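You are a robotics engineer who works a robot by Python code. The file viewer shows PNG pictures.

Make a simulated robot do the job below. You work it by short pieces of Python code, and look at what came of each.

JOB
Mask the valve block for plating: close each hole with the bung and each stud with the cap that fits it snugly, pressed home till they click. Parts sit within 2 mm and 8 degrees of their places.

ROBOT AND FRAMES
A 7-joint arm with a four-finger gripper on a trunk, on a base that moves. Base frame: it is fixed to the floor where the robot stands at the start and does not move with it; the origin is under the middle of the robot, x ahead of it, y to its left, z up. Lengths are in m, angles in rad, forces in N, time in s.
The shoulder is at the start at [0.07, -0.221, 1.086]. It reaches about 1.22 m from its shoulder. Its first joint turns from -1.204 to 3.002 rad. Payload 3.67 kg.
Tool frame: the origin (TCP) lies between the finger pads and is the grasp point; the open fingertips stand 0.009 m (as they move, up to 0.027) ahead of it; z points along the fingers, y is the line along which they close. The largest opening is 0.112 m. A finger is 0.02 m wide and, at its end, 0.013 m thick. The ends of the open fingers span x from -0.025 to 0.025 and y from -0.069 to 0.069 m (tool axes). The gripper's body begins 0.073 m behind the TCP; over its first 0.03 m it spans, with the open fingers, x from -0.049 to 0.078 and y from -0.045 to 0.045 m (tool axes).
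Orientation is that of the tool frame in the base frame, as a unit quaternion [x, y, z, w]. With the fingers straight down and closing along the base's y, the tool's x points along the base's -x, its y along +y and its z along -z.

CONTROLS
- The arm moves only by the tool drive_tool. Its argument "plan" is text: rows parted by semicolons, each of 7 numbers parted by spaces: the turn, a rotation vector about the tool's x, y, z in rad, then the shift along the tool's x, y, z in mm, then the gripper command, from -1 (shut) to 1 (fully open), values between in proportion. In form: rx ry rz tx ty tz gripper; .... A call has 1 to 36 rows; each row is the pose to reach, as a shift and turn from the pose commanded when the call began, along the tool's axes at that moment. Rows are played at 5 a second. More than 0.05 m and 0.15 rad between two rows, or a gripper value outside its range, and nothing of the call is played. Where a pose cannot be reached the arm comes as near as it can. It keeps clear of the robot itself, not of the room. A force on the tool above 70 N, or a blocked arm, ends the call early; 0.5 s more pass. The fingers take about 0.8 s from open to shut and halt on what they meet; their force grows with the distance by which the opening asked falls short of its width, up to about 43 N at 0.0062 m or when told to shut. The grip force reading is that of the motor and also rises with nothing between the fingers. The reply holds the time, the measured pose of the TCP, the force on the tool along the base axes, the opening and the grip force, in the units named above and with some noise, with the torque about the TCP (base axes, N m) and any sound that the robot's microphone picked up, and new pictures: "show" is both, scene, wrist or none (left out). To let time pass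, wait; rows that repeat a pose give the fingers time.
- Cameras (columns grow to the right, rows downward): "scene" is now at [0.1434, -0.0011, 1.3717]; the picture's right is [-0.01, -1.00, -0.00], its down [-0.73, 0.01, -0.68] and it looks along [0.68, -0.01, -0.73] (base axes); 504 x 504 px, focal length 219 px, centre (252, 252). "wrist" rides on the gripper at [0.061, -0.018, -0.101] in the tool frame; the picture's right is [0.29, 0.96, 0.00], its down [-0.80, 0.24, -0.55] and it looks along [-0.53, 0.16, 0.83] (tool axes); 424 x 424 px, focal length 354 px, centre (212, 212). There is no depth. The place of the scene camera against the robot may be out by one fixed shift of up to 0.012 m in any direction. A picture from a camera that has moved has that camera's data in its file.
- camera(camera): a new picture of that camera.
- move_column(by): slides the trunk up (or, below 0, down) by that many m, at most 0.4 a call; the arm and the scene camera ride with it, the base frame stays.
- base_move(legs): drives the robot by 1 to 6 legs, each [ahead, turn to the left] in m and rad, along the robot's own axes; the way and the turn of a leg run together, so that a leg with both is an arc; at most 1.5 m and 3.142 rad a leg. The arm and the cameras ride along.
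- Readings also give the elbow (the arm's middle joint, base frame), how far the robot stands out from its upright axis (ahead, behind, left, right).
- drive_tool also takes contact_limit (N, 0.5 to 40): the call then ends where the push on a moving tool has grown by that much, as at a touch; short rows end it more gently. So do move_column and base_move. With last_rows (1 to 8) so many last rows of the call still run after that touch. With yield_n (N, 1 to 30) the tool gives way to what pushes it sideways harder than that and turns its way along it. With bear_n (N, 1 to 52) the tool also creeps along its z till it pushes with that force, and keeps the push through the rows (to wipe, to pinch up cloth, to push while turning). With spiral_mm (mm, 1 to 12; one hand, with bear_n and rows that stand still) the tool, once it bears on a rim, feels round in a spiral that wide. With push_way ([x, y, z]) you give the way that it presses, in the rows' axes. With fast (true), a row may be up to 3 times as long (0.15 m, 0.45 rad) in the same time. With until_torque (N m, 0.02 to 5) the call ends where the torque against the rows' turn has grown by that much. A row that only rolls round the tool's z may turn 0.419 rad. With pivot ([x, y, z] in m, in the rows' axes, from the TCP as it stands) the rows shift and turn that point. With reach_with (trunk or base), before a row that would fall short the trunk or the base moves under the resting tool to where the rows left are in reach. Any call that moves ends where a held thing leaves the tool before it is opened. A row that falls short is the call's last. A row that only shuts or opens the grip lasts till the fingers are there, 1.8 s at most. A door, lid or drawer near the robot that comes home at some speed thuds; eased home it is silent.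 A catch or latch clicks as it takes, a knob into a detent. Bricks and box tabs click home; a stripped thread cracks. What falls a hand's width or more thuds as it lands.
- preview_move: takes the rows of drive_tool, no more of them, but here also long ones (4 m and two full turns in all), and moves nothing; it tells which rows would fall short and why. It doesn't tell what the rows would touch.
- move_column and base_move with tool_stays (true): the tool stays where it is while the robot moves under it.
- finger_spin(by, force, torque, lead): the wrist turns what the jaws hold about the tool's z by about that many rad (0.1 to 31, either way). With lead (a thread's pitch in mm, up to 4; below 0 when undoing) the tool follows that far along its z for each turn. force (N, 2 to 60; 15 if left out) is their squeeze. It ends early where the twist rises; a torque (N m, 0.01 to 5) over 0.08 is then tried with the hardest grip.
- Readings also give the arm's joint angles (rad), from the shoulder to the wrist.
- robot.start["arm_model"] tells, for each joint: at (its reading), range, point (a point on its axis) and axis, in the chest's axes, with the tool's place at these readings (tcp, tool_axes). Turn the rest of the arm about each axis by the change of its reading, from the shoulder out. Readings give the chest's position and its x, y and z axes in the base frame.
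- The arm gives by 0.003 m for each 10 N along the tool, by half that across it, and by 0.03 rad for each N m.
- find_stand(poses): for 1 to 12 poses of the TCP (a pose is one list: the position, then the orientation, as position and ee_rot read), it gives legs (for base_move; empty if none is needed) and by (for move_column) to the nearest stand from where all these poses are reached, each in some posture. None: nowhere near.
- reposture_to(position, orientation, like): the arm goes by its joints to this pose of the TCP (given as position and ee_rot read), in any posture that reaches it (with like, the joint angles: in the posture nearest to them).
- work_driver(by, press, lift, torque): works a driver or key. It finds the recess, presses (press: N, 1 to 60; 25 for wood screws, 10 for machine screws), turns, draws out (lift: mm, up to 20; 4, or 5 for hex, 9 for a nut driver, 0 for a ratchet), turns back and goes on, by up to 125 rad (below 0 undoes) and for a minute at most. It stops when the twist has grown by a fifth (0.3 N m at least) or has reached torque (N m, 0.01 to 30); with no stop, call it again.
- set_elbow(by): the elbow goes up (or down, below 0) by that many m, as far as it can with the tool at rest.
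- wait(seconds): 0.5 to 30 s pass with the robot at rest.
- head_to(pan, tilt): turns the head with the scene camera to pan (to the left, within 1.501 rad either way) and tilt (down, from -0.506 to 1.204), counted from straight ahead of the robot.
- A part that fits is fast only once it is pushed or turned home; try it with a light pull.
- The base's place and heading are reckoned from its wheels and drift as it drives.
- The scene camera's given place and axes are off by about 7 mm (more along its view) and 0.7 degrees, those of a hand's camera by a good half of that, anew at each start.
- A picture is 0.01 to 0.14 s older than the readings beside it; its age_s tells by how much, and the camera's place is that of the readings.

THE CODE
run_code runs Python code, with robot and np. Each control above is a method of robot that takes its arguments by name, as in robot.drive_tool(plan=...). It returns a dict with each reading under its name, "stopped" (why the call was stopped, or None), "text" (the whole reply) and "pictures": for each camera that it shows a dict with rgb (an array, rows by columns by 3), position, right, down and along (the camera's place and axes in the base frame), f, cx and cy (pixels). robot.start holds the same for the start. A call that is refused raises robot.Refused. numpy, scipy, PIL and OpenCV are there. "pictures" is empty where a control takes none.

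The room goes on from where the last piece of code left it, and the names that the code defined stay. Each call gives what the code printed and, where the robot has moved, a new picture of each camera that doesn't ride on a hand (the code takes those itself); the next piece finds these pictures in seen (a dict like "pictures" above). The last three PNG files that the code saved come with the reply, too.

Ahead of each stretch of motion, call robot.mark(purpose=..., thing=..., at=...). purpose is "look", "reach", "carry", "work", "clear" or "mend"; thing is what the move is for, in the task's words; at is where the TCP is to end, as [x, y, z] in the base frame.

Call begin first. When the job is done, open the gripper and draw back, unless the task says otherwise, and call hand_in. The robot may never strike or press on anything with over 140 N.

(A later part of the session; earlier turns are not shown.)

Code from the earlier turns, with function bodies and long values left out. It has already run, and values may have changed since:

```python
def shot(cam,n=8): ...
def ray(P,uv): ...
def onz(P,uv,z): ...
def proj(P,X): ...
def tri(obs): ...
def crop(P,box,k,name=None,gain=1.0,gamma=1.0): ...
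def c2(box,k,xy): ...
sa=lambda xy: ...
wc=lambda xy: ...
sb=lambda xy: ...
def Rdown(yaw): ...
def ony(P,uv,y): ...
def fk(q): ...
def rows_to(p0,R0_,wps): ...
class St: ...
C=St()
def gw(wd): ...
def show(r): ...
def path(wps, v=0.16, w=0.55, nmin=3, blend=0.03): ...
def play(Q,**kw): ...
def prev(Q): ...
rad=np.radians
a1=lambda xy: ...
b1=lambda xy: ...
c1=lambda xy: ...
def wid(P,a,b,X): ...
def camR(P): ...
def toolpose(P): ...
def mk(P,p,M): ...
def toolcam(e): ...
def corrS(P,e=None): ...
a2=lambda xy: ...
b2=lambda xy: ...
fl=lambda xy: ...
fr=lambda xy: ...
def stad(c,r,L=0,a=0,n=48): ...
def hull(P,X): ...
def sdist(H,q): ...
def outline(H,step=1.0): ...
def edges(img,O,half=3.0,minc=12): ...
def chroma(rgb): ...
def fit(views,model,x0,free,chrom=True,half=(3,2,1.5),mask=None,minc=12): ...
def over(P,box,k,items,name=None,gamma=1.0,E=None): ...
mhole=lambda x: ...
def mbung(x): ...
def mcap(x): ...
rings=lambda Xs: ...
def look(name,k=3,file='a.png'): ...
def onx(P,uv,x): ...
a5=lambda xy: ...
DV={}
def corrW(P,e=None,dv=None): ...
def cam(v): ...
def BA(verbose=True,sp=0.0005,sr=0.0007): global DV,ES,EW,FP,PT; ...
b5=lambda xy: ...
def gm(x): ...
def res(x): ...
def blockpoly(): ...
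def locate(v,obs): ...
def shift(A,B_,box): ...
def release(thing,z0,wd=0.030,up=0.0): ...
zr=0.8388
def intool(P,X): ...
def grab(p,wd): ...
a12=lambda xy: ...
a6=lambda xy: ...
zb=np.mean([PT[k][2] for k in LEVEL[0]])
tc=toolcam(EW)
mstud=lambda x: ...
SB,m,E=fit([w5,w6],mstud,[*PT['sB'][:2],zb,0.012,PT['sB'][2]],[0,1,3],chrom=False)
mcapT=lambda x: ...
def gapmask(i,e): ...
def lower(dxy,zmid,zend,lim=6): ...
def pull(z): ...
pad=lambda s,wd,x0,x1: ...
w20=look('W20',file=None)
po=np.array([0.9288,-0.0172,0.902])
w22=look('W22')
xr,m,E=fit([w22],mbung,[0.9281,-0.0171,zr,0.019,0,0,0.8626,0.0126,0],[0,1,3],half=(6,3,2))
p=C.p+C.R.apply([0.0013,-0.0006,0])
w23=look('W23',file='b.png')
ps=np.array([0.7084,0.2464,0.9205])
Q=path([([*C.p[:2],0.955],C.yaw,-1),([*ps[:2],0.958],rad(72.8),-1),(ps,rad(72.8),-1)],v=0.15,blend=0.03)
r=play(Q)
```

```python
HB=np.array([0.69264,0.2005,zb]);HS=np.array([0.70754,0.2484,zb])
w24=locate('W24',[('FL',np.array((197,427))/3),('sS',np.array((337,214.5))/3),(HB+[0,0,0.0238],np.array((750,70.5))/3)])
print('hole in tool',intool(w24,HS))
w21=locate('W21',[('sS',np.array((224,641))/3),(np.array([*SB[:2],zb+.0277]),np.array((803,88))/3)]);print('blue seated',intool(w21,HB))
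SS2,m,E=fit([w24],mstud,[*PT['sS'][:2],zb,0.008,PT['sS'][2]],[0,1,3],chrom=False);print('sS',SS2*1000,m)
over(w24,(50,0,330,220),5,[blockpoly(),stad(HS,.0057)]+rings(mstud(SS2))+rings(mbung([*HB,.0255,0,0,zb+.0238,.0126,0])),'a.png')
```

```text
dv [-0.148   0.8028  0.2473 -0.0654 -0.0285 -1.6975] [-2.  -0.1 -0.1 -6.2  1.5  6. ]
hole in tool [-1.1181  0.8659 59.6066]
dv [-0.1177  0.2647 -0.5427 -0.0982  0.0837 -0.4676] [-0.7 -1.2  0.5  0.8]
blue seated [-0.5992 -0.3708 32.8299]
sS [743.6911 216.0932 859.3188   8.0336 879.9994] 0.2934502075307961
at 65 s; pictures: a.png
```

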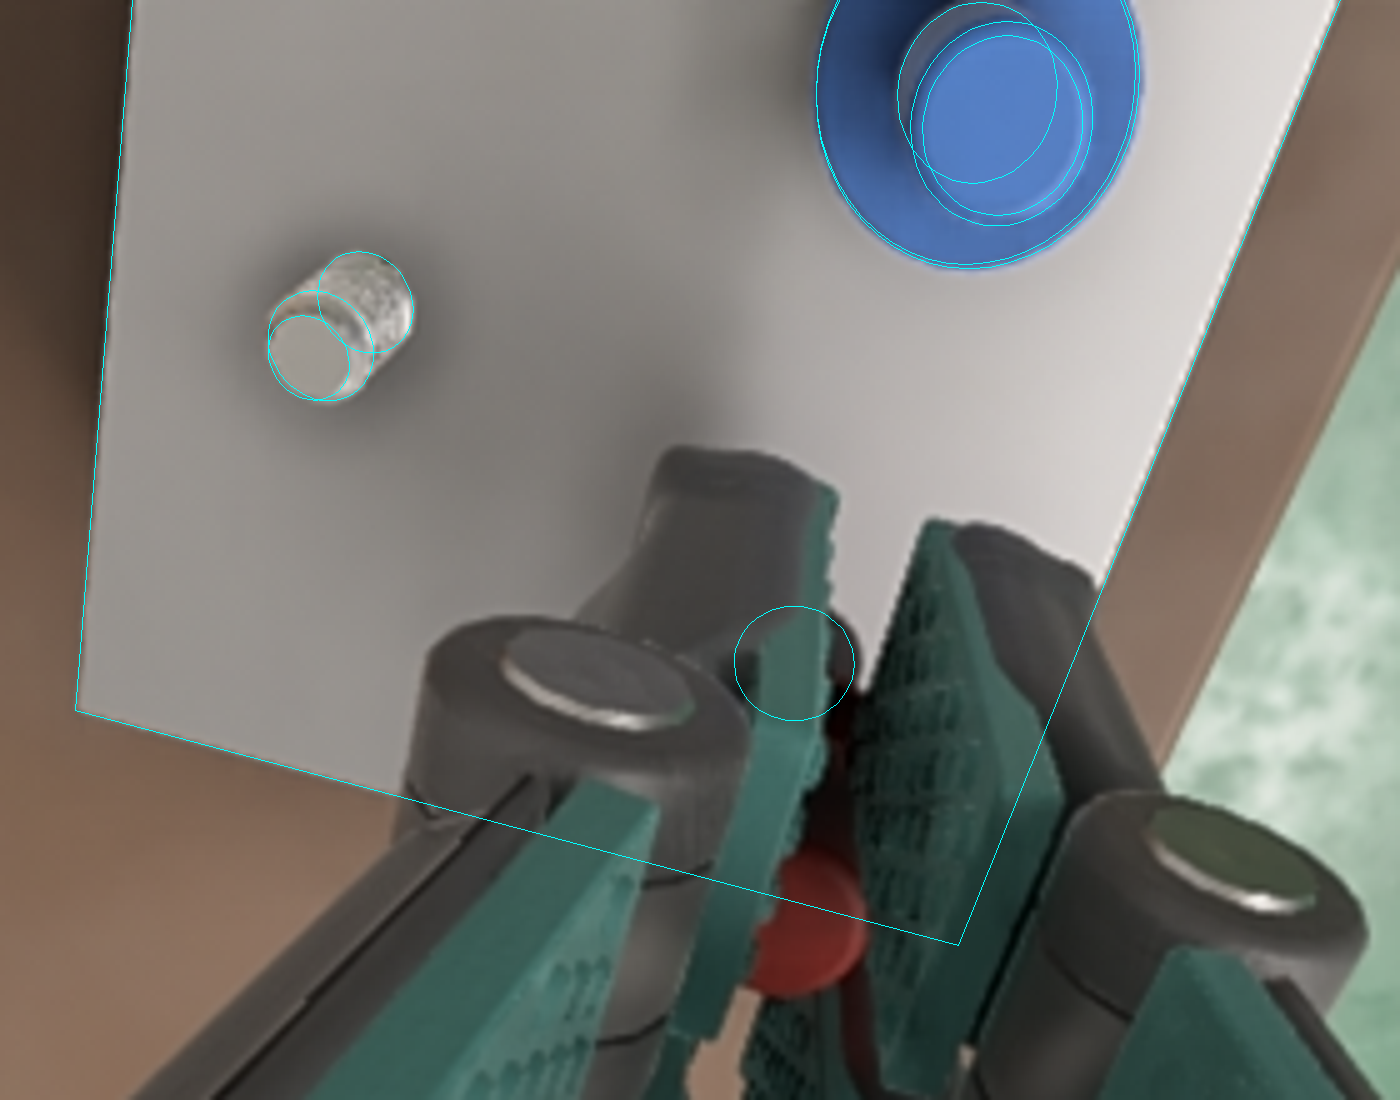

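```python
r=lower((-0.1,1.1),0.914,0.891)
if r['position'][2]<0.900:
    robot.mark(purpose="work",thing="red bung",at=[float(C.p[0]),float(C.p[1]),0.8925])
    r=play(path([([*C.p[:2],0.8812],C.yaw,-1)],v=0.015),contact_limit=32)
w25=look('W25')
if 'snap' in r['text'] and not r['stopped']:
    F=r['wrist_force'][2]
    r=pull(C.p[2]+(F+5.5)/2200)
    w26=look('W26');print(shift(w25,w26,(80,55,135,115)),shift(w25,w26,(205,5,300,80)),shift(w25,w26,(200,172,224,200)))
```

```text
time: 67.7
position: [0.708, 0.2476, 0.8966]
ee_rot: [-0.594, 0.804, 0.001, 0.0]
wrist_force: [-0.1, 1.5, -2.2]
torque: [0.01, 0.02, 0.01]
width: 0.0068
grasp_force: 42.9
joint angles: [2.192, -0.162, 0.829, 1.466, -0.698, -0.981, -0.176]
elbow: [0.4992, -0.1103, 1.3648]
joints allow a turn about the tool's z of: [1.047, -3.142]
chest position: [-0.0001, 0.0008, 1.086]
stopped in row 10: the force on the tool changed by as much as was asked; the commanded pose now lies on the row's line, as far along as the tool got
cmd [0.7074 0.2468 0.891 ] 72.8 stopped stopped in row 10: the force on the tool changed by as much as was asked; the commanded pose now lies on the row's line, as far along as the tool got rot err [0.0016 0.0012 0.002 ]
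time: 69.7
position: [0.7089, 0.2467, 0.8922]
ee_rot: [-0.594, 0.805, 0.0, 0.002]
wrist_force: [2.2, -0.9, 19.4]
torque: [-0.09, -0.01, 0.01]
width: 0.0068
grasp_force: 42.6
joint angles: [2.189, -0.168, 0.82, 1.466, -0.702, -0.969, -0.173]
elbow: [0.4988, -0.1093, 1.36]
joints allow a turn about the tool's z of: [1.047, -3.142]
chest position: [-0.0011, -0.0001, 1.0861]
heard: snap
cmd [0.7074 0.2468 0.8812] 72.8 stopped None rot err [ 0.0024 -0.0032  0.0008]
tool [0.7082 0.2476 0.8922] minus cmd [ 0.778   0.7369 10.9775] rot [ 2.7002 -6.388   2.2642]
time: 71.0
position: [0.709, 0.2468, 0.8923]
ee_rot: [-0.594, 0.805, -0.001, 0.001]
wrist_force: [3.5, -0.1, -4.4]
mean force: [3.17, -0.87, -4.33]
torque: [-0.03, -0.13, 0.01]
width: 0.0068
grasp_force: 42.6
joint angles: [2.192, -0.168, 0.82, 1.47, -0.698, -0.97, -0.175]
elbow: [0.4947, -0.1064, 1.3583]
joints allow a turn about the tool's z of: [1.047, -3.142]
chest position: [0.0022, -0.0, 1.0865]
cmd [0.7074 0.2468 0.8925] 72.8 stopped None rot err [-0.0004 -0.0028  0.0008]
tool [0.7082 0.2472 0.8918] minus cmd [ 0.7878  0.4058 -0.7264] rot [ 1.4109 -2.7448  1.0524]
[ 0.324  -0.4247] [ 0.0752 -0.2071] [-0.028   0.0807]
at 71 s; pictures: scene, a.png
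```

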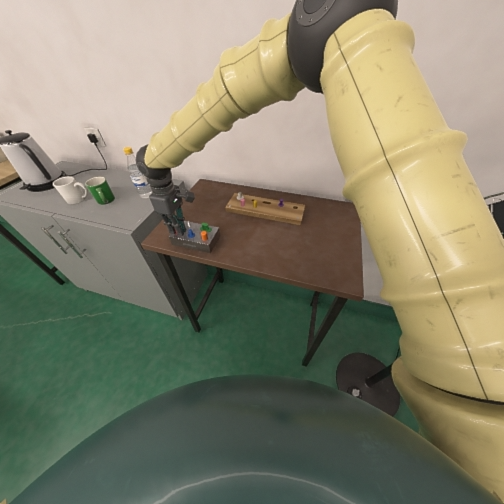

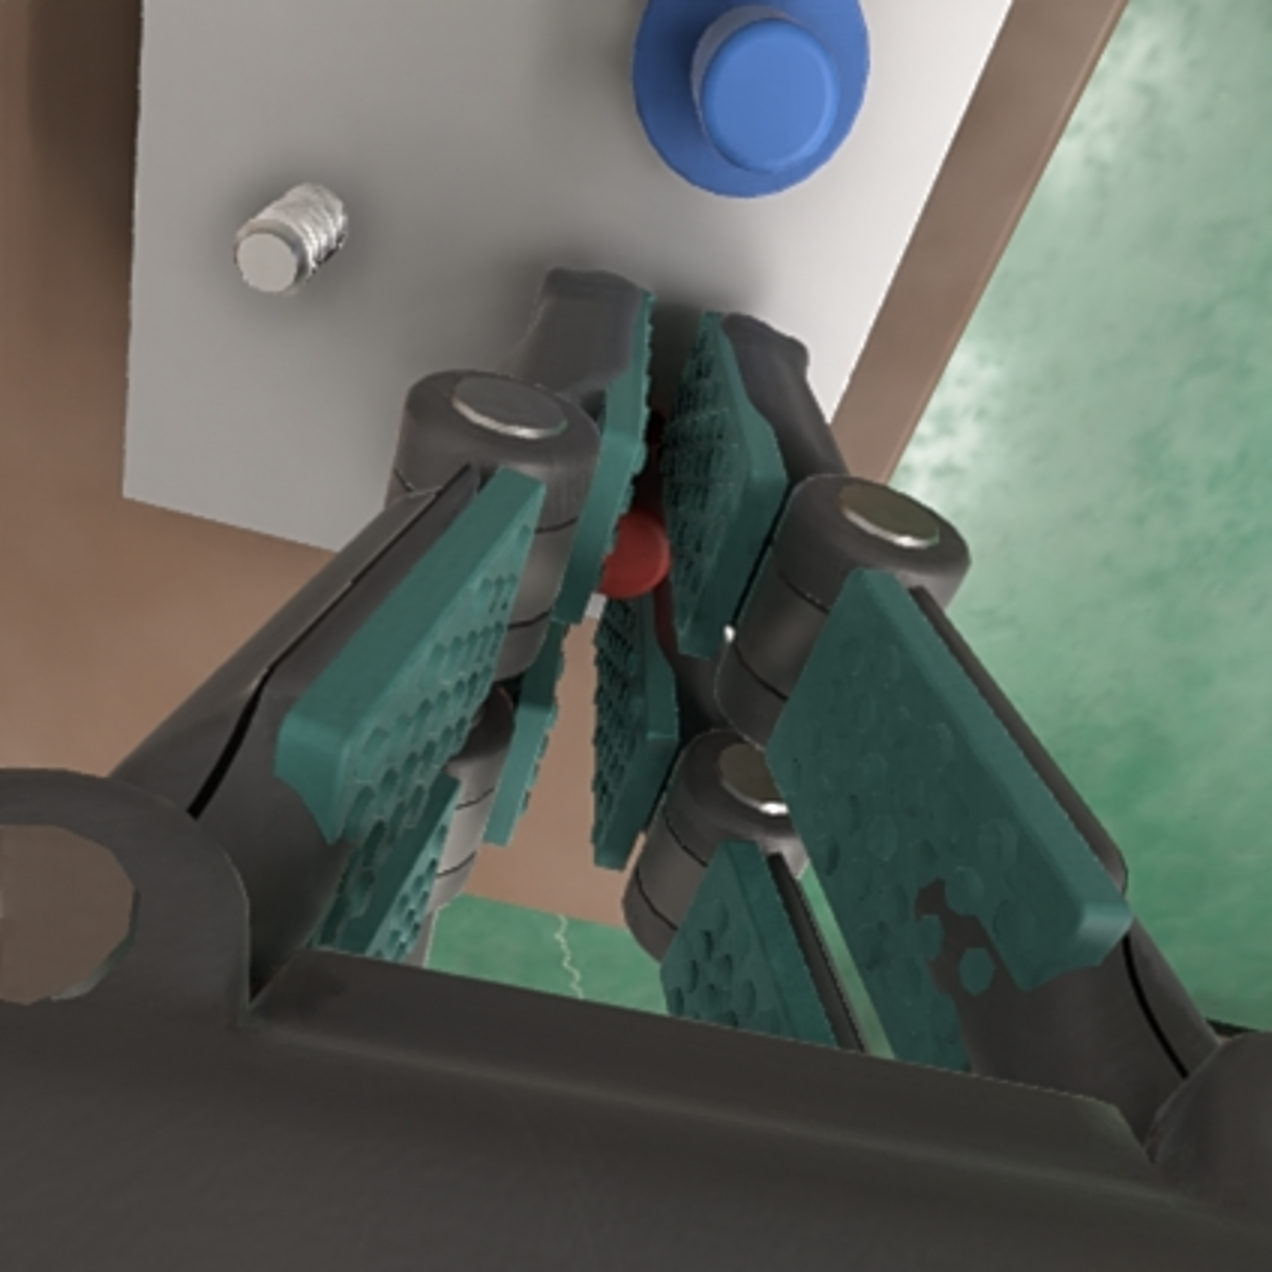

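```python
xy,m,E=fit([w23],mcap,[0.8825,-0.0245,zr,0.014,0.8665],[0,1,3],half=(6,3,2));print(xy*1000,m)
po=np.array([0.929,-0.0186,0.905]);po[:2]+=xy[:2]-w23['tp'][:2];print(po)
SS3,m,E=fit([w26],mstud,[0.7442,0.2152,zb,0.008,PT['sS'][2]],[0,1,3],chrom=False,half=(4,3,2));print('sS',SS3*1000,m)
pS=C.p[:2]+SS3[:2]-w26['tp'][:2];print('stud cmd',pS)
r=release("red bung",0.8915,wd=0.026)
assert r['width']>0.022
C.p[2]+=0.001
robot.mark(purpose="reach",thing="yellow cap",at=[float(po[0]),float(po[1]),0.873])
Q=path([([*C.p[:2],0.947],C.yaw,gw(.026)),([*po[:2],0.934],rad(72.5),gw(.032)),(po,rad(72.5),gw(.032))],v=0.16,blend=0.02)
r=play(Q)
w27=look('W27')
xy,m,E=fit([w27],mcap,xy,[0,1,3],half=(6,3,2));print(xy*1000,m,intool(w27,[*xy[:2],0.856]))
over(w27,(150,70,270,190),10,rings(mcap(xy)),'b.png',E=E[0],gamma=0.8)
```

```text
[882.2664 -24.5597 838.8     14.5495 866.5   ] 0.11045542910460426
[ 0.8822 -0.0244  0.905 ]
sS [744.9129 215.2085 859.3188   7.5525 879.9994] 0.36094474936383847
stud cmd [0.7441 0.2148]
time: 71.7
position: [0.7075, 0.2476, 0.8926]
ee_rot: [-0.594, 0.805, -0.001, 0.001]
wrist_force: [0.3, 0.8, -0.5]
torque: [-0.01, 0.03, -0.03]
width: 0.0257
grasp_force: 0.1
joint angles: [2.194, -0.168, 0.82, 1.47, -0.696, -0.97, -0.175]
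elbow: [0.4975, -0.1073, 1.3628]
joints allow a turn about the tool's z of: [1.047, -3.142]
chest position: [0.0019, -0.0001, 1.0866]
cmd [0.7074 0.2468 0.8915] 72.8 stopped None rot err [-0.0004 -0.0028  0.0008]
time: 75.3
position: [0.8824, -0.0237, 0.9077]
ee_rot: [-0.591, 0.806, 0.0, -0.002]
wrist_force: [0.5, 0.5, 0.2]
torque: [-0.03, 0.01, -0.04]
width: 0.032
grasp_force: 0.2
joint angles: [2.103, 0.168, 0.7, 1.312, -0.773, -1.098, -0.567]
elbow: [0.5284, -0.2833, 1.3274]
joints allow a turn about the tool's z of: [3.665, -2.618]
chest position: [0.0002, -0.0007, 1.0873]
cmd [ 0.8822 -0.0244  0.905 ] 72.5 stopped None rot err [-0.0024  0.0032  0.    ]
tool [ 0.8822 -0.0239  0.9073] minus cmd [0.0607 0.5041 2.2986] rot [-3.1675  0.24    0.4383]
[883.1427 -24.3172 838.8     14.3068 866.5   ] 0.14525622176155295 [-0.0708 -0.9391 51.2993]
at 75 s; pictures: scene, a.png, b.png
```

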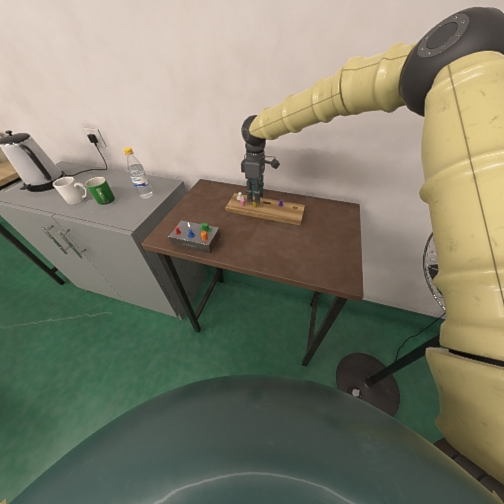

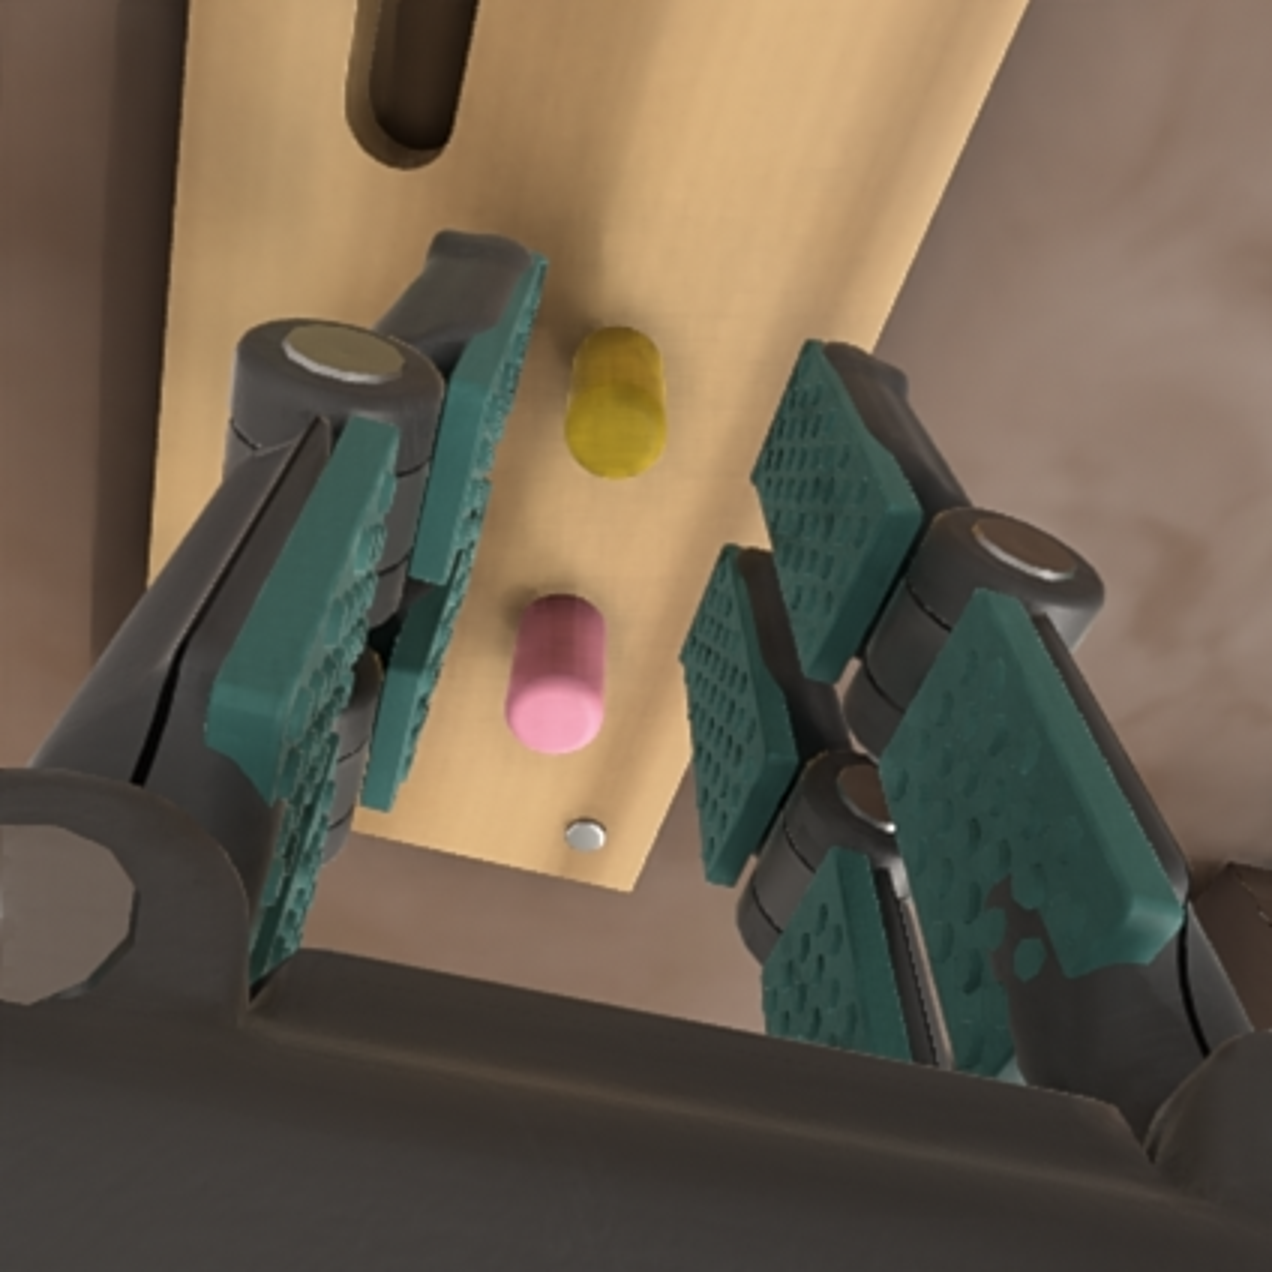

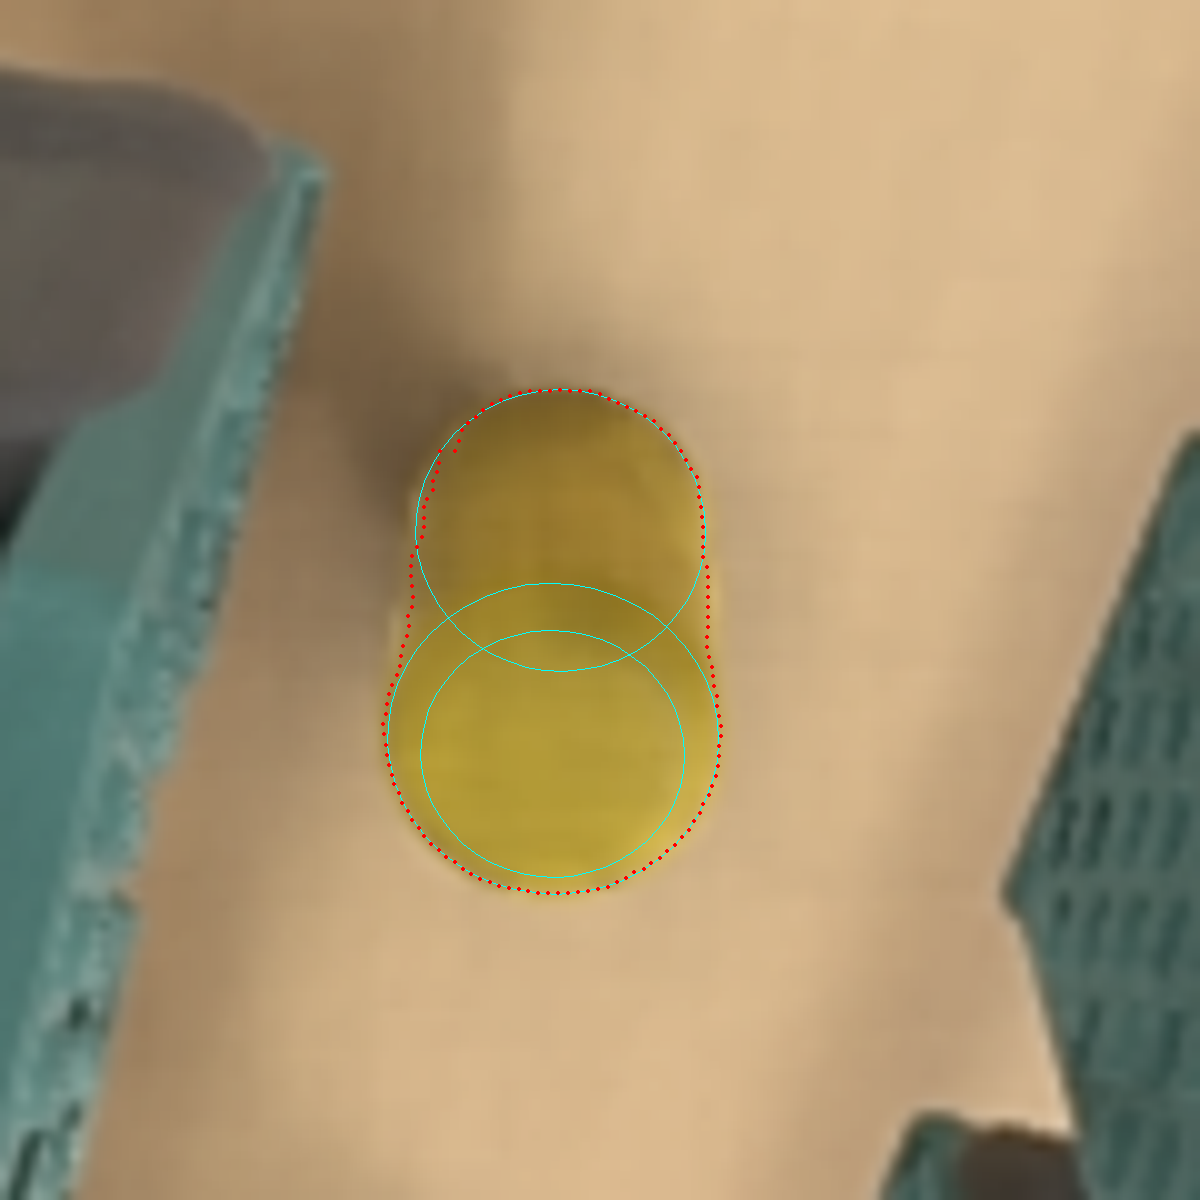

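```python
C.p[2]+=0.001
p=C.p+C.R.apply([0.0004,-0.0009,0]);p[2]=0.873
r=grab(p,0.026)
w28=look('W28',file='b.png')
assert 0.008<r['width']<0.012 and np.linalg.norm(r['wrist_force'])<6
ps=np.array([0.7441,0.2148,0.923])
robot.mark(purpose="carry",thing="yellow cap",at=[0.7441,0.2148,0.894])
Q=path([([*C.p[:2],0.948],C.yaw,-1),([*ps[:2],0.947],rad(72.8),-1),(ps,rad(72.8),-1)],v=0.15,blend=0.03)
r=play(Q)
w29=look('W29')
```

```text
time: 77.4
position: [0.8831, -0.0242, 0.8723]
ee_rot: [-0.591, 0.806, 0.0, -0.001]
wrist_force: [-0.1, 1.0, 0.1]
torque: [0.03, 0.02, 0.02]
width: 0.0107
grasp_force: 42.6
joint angles: [2.063, 0.168, 0.695, 1.312, -0.799, -1.065, -0.557]
elbow: [0.5398, -0.2874, 1.3059]
joints allow a turn about the tool's z of: [3.84, -2.618]
chest position: [0.0006, 0.0004, 1.0855]
cmd [ 0.8829 -0.0251  0.873 ] 72.5 stopped None rot err [-0.0012  0.0016  0.    ]
tool [ 0.8822 -0.0248  0.8721] minus cmd [-0.7223  0.2538 -0.8778] rot [-1.2043  1.4235 -0.736 ]
time: 80.9
position: [0.7424, 0.2151, 0.9228]
ee_rot: [-0.595, 0.804, 0.002, 0.0]
wrist_force: [0.8, -0.3, 0.9]
torque: [0.0, 0.0, -0.04]
width: 0.0104
grasp_force: 42.3
joint angles: [2.192, -0.108, 0.824, 1.428, -0.695, -1.033, -0.248]
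elbow: [0.5017, -0.1392, 1.3662]
joints allow a turn about the tool's z of: [1.396, -2.967]
chest position: [-0.0002, -0.0011, 1.0845]
cmd [0.7441 0.2148 0.923 ] 72.8 stopped None rot err [0.0032 0.0024 0.0036]
tool [0.7423 0.216  0.9218] minus cmd [-1.7911  1.2495 -1.2054] rot [4.6113 0.1911 2.0091]
at 81 s; pictures: scene, b.png, a.png
```

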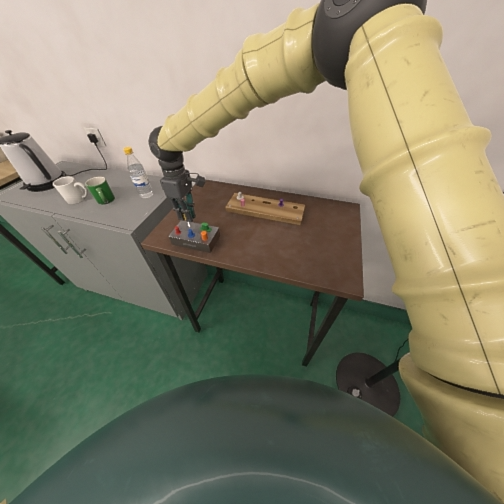

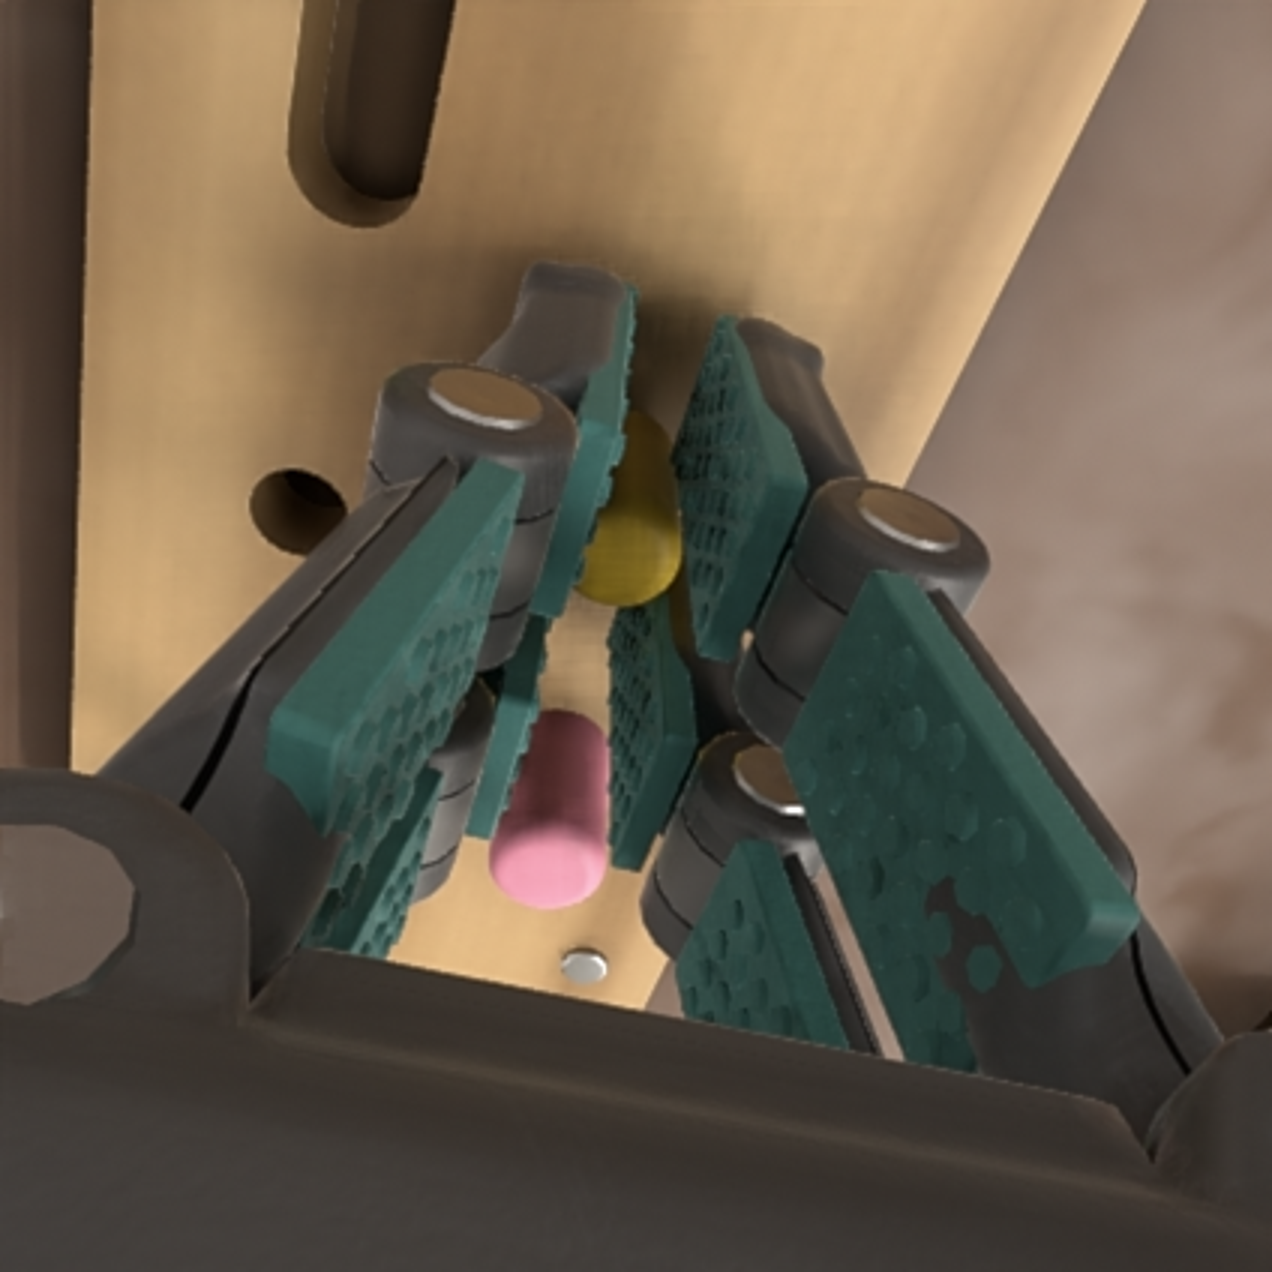

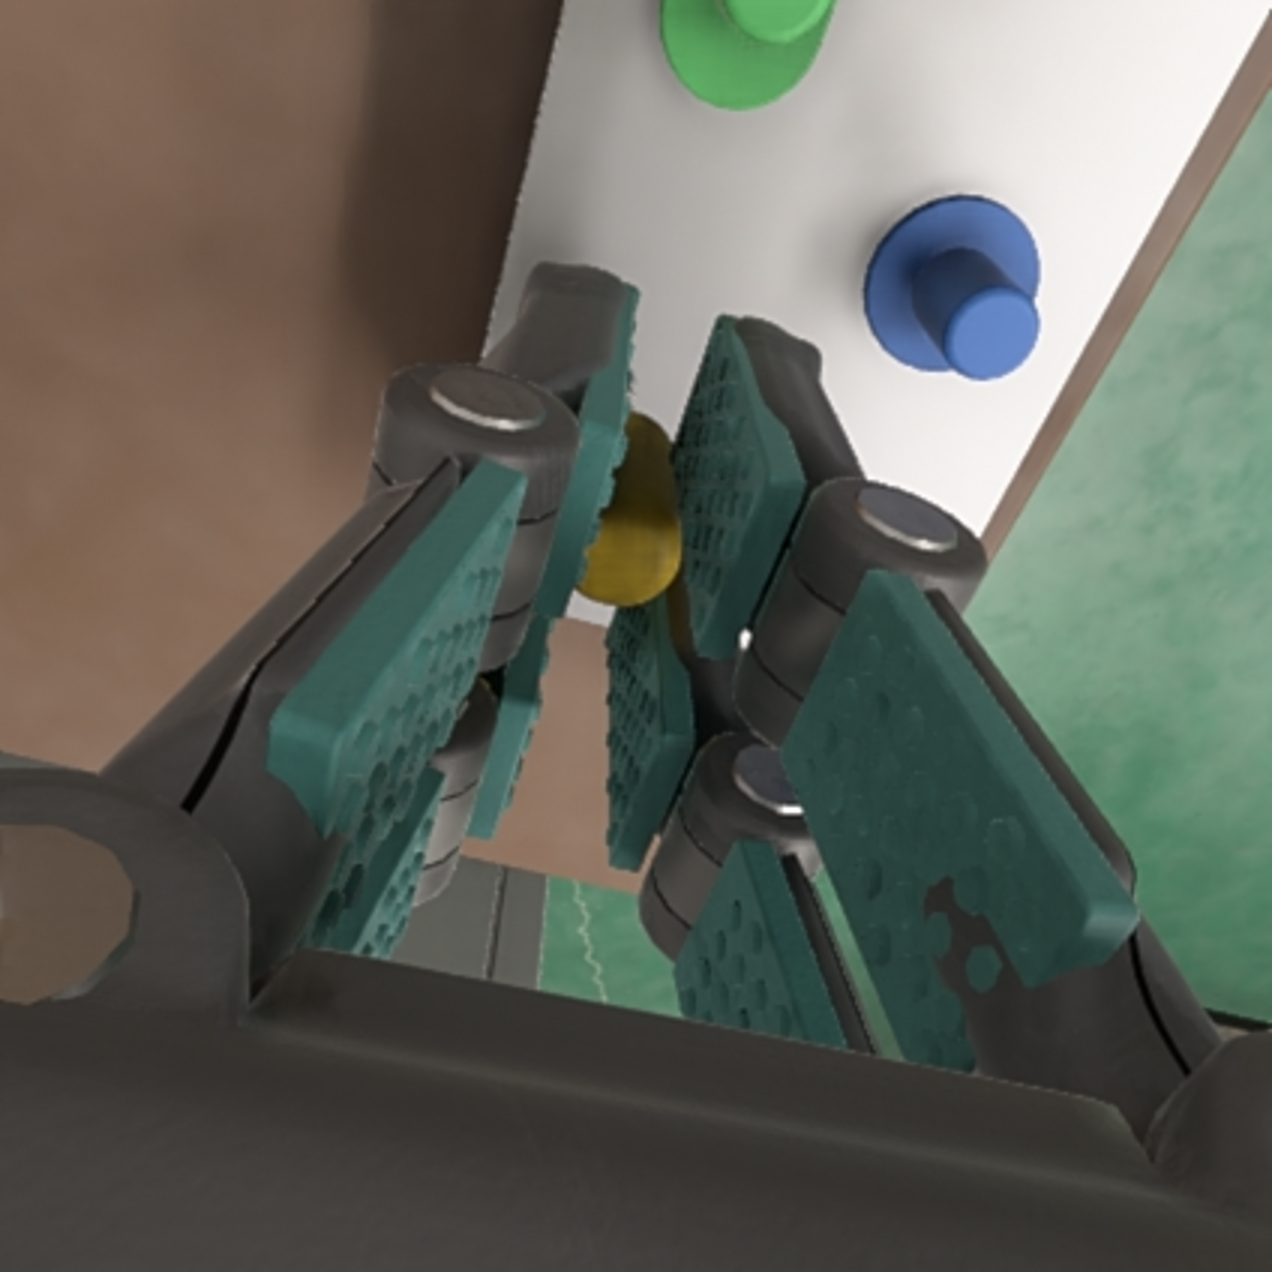

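```python
def fitblue(P):
    x,m,E=fit([P],mbung,[*HB,.0255,0,0,zb+.0238,.0126,0],[0,1,3],half=(6,3,2),chrom=False);print(x[:4]*1000,m);return x
b24,b26=fitblue(w24),fitblue(w26)
t26=onz(w26,np.array((267,263))/3,PT['sS'][2]);t24=onz(w24,np.array((337,214.5))/3,PT['sS'][2])
print('blue->stud',(SS2[:2]-b24[:2])*1000,(SS3[:2]-b26[:2])*1000,(t24[:2]-b24[:2])*1000,(t26[:2]-b26[:2])*1000)
b29=fitblue(w29)
DV['W29']=np.r_[HB[:2]-b29[:2],0,0,0,0];w29=cam('W29');print(DV['W29'])
ST=np.r_[HB[:2]+((SS2[:2]-b24[:2])+(SS3[:2]-b26[:2]))/2,PT['sS'][2]]
print(ST,'stud in tool',intool(w29,ST))
over(w29,(150,0,424,220),5,[blockpoly()]+rings(mstud([*ST[:2],zb,.008,ST[2]]))+rings(mbung([*HB,.0255,0,0,zb+.0238,.0126,0])),'a.png')
tc['rgb']=w29['rgb']
over(tc,(180,105,240,215),11,rings(mcapT([-0.0005,0.0001,0.0337,0.0144,0.0277])),'b.png',gamma=0.7)
```

```text
[692.6267 200.371  859.3188  25.9187] 0.0789525632479382
[693.5186 199.7609 859.3188  25.9947] 0.0978649190550982
blue->stud [51.0644 15.7222] [51.3943 15.4476] [50.8449 15.6466] [50.9106 15.399 ]
[692.6931 200.89   859.3188  25.8973] 0.07767242102892169
[-0.0001 -0.0004  0.      0.      0.      0.    ]
[0.7439 0.2161 0.88  ] stud in tool [-0.6988 -1.4818 41.7965]
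at 81 s; pictures: a.png, b.png
```

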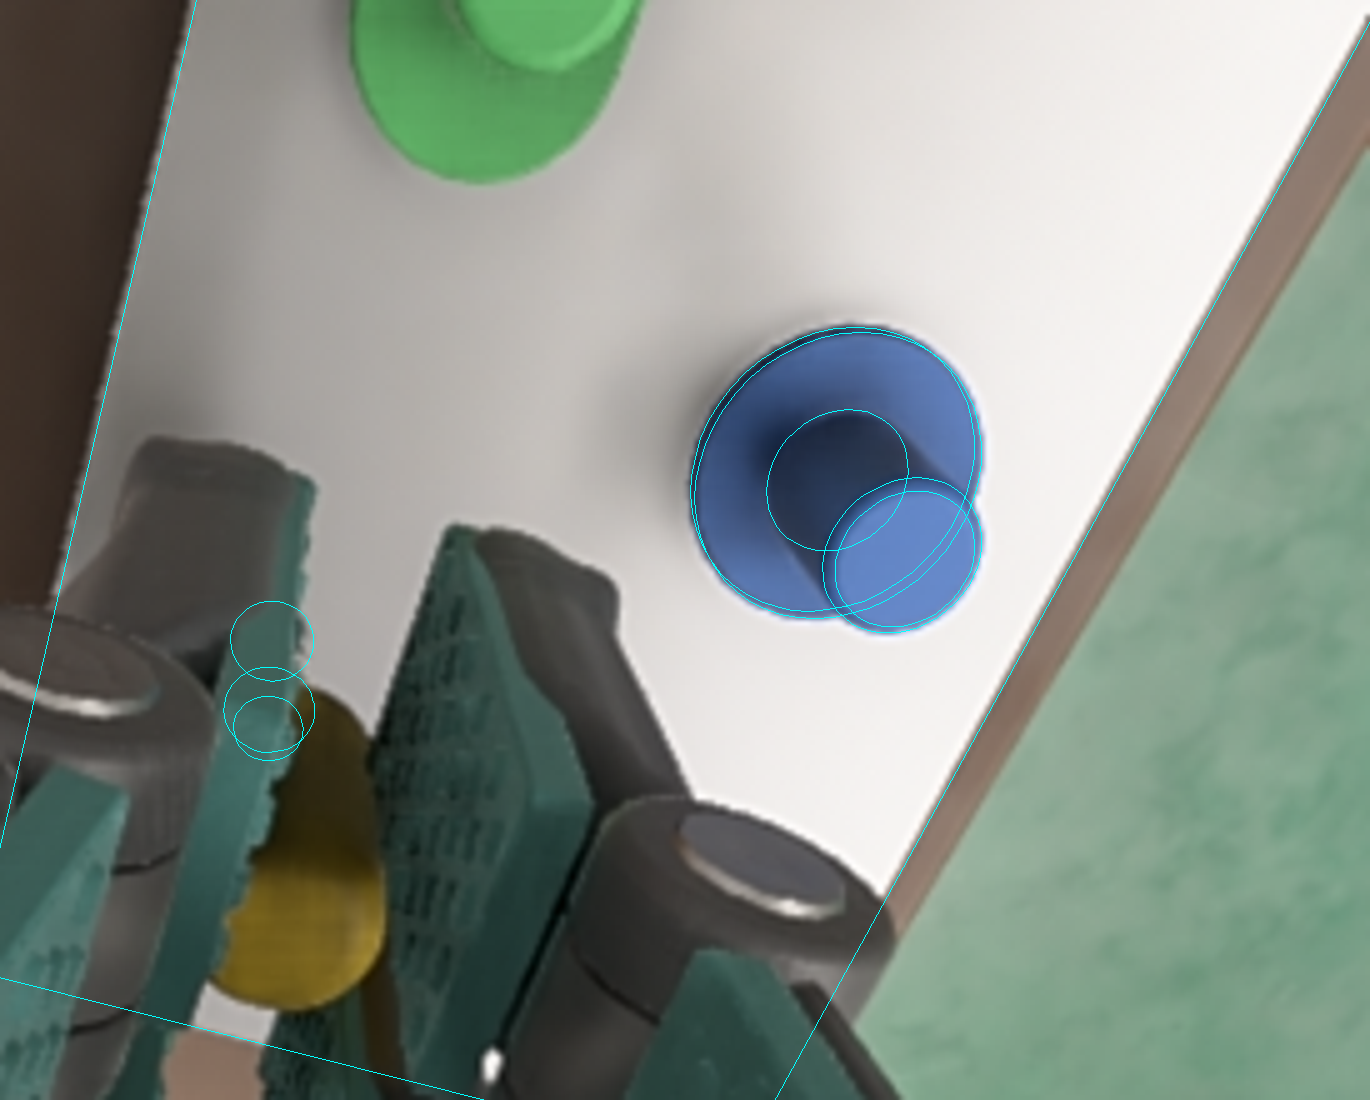

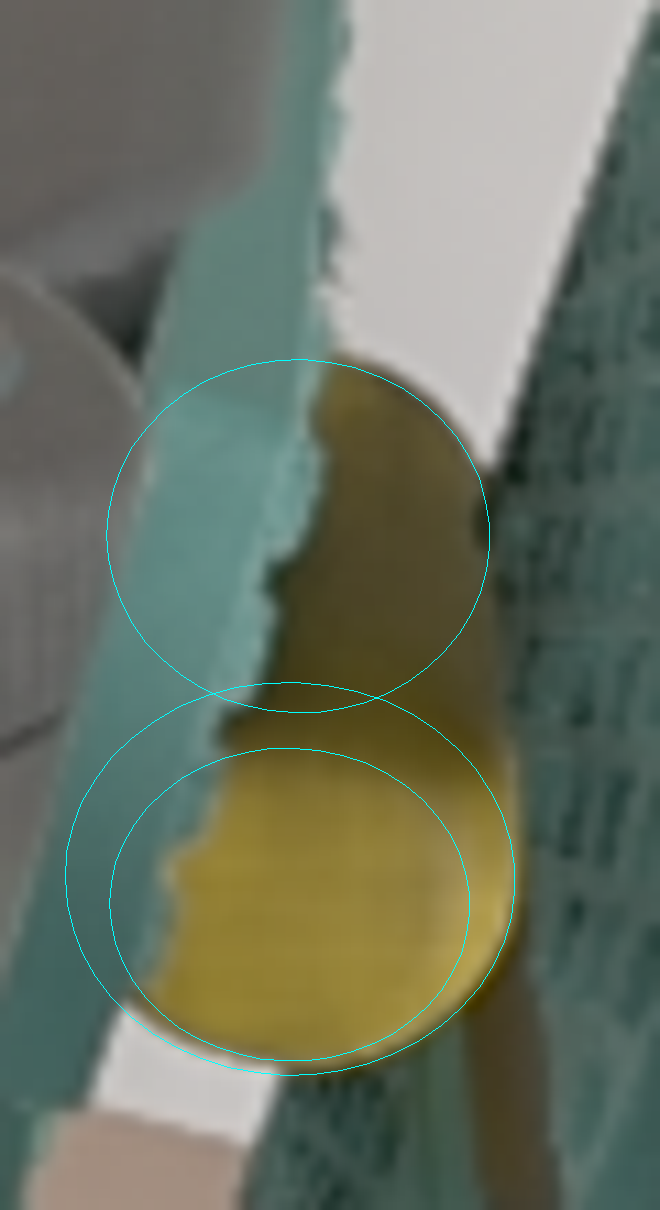

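```python
r=lower((-0.3,-1.4),0.9185,0.891)
if r['position'][2]<0.902:
    robot.mark(purpose="work",thing="yellow cap",at=[float(C.p[0]),float(C.p[1]),0.893])
    r=play(path([([*C.p[:2],0.882],C.yaw,-1)],v=0.015),contact_limit=28)
w30=look('W30')
if 'snap' in r['text'] and not r['stopped']:
    F=r['wrist_force'][2]
    r=pull(C.p[2]+(F+6)/2200)
    w31=look('W31');print(shift(w30,w31,(300,70,380,160)),shift(w30,w31,(215,5,290,55)),shift(w30,w31,(200,172,224,205)))
```

```text
time: 82.7
position: [0.7448, 0.2164, 0.9125]
ee_rot: [-0.595, 0.804, 0.002, 0.0]
wrist_force: [-1.3, -0.1, 1.0]
torque: [0.02, 0.04, 0.04]
width: 0.0104
grasp_force: 42.4
joint angles: [2.182, -0.113, 0.813, 1.422, -0.696, -1.021, -0.25]
elbow: [0.5051, -0.1366, 1.3587]
joints allow a turn about the tool's z of: [1.396, -2.967]
chest position: [-0.0002, -0.0012, 1.0846]
stopped in row 7: the force on the tool changed by as much as was asked; the commanded pose now lies on the row's line, as far along as the tool got
cmd [0.7455 0.2147 0.891 ] 72.8 stopped stopped in row 7: the force on the tool changed by as much as was asked; the commanded pose now lies on the row's line, as far along as the tool got rot err [0.0032 0.0024 0.0036]
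tool [0.7455 0.216  0.913 ] minus cmd [-0.0443  1.3473  0.475 ] rot [4.3124 1.6921 4.7588]
at 83 s; pictures: scene, a.png
```

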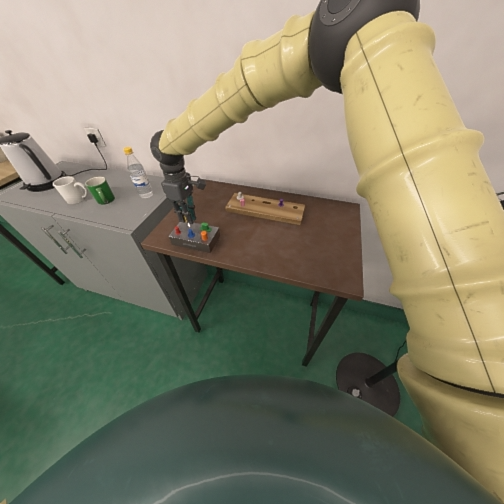

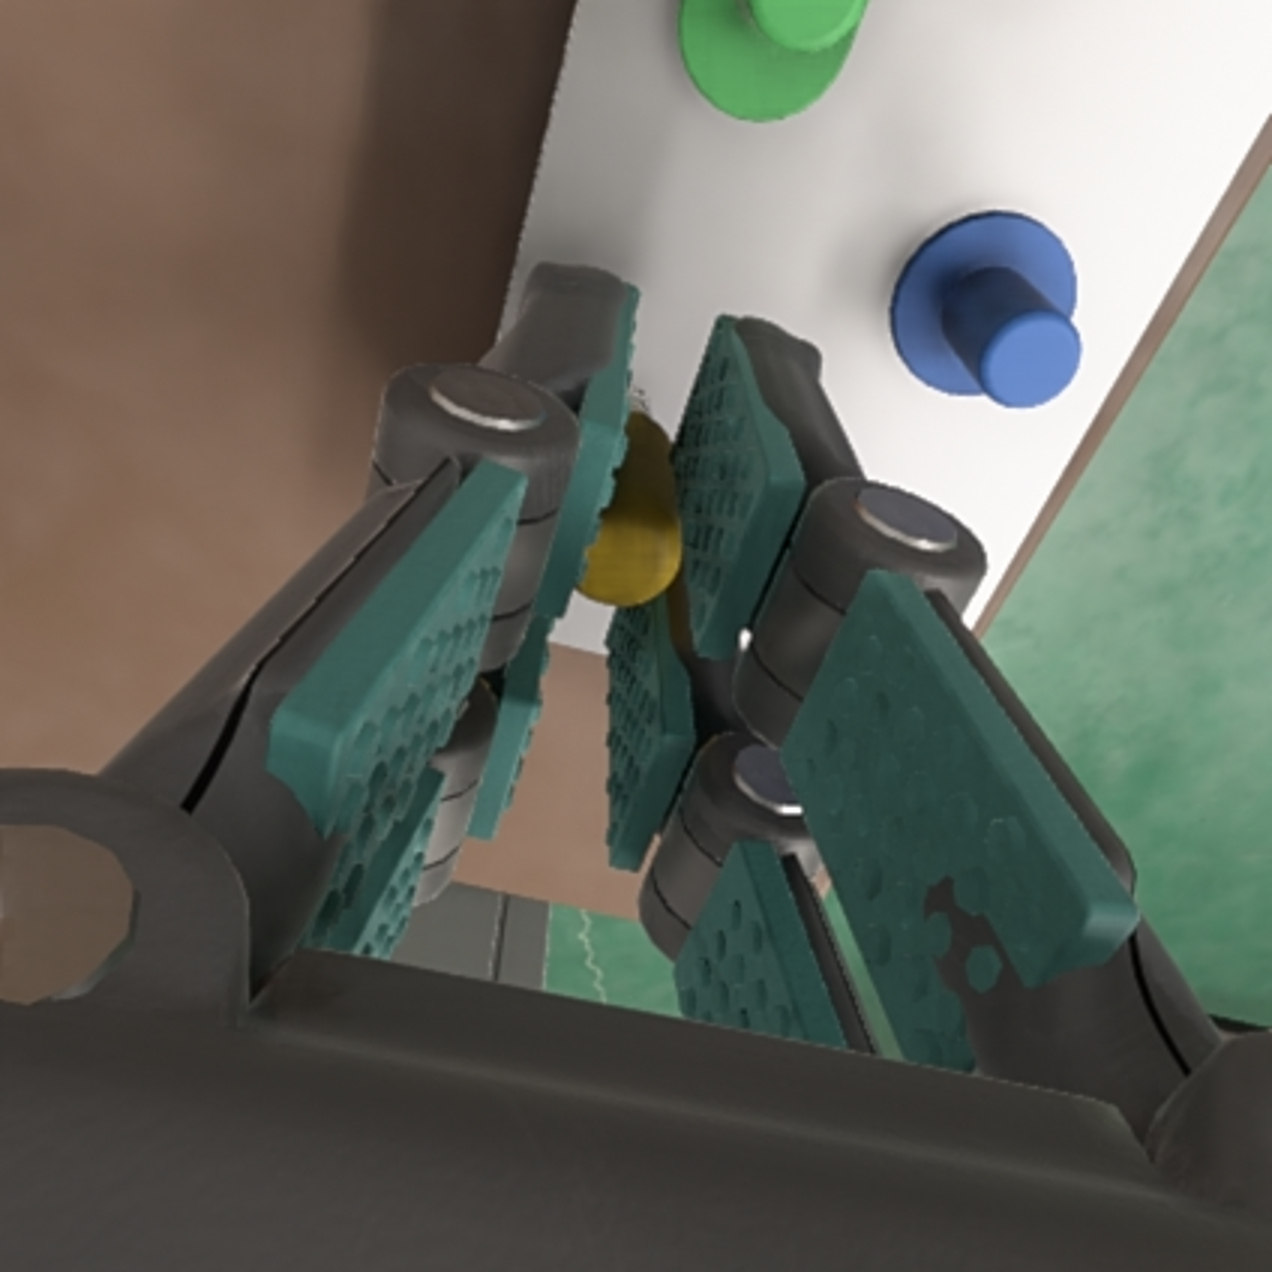

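```python
b30=fitblue(w30)
DV['W30']=np.r_[HB[:2]-b30[:2],0,0,0,0];w30=cam('W30');print(DV['W30'])
print('stud in tool',intool(w30,ST))
over(w30,(150,0,424,230),5,[blockpoly()]+rings(mstud([*ST[:2],zb,.008,ST[2]]))+rings(mbung([*HB,.0255,0,0,zb+.0238,.0126,0])),'a.png')
print(shift(w29,w30,(200,172,224,205)))
```

```text
[693.3354 201.1358 859.3188  26.1538] 0.12795544552915317
[-0.0007 -0.0006  0.      0.      0.      0.    ]
stud in tool [-0.2838  0.9863 32.9799]
[-0.049   0.0508]
at 83 s; pictures: a.png
```

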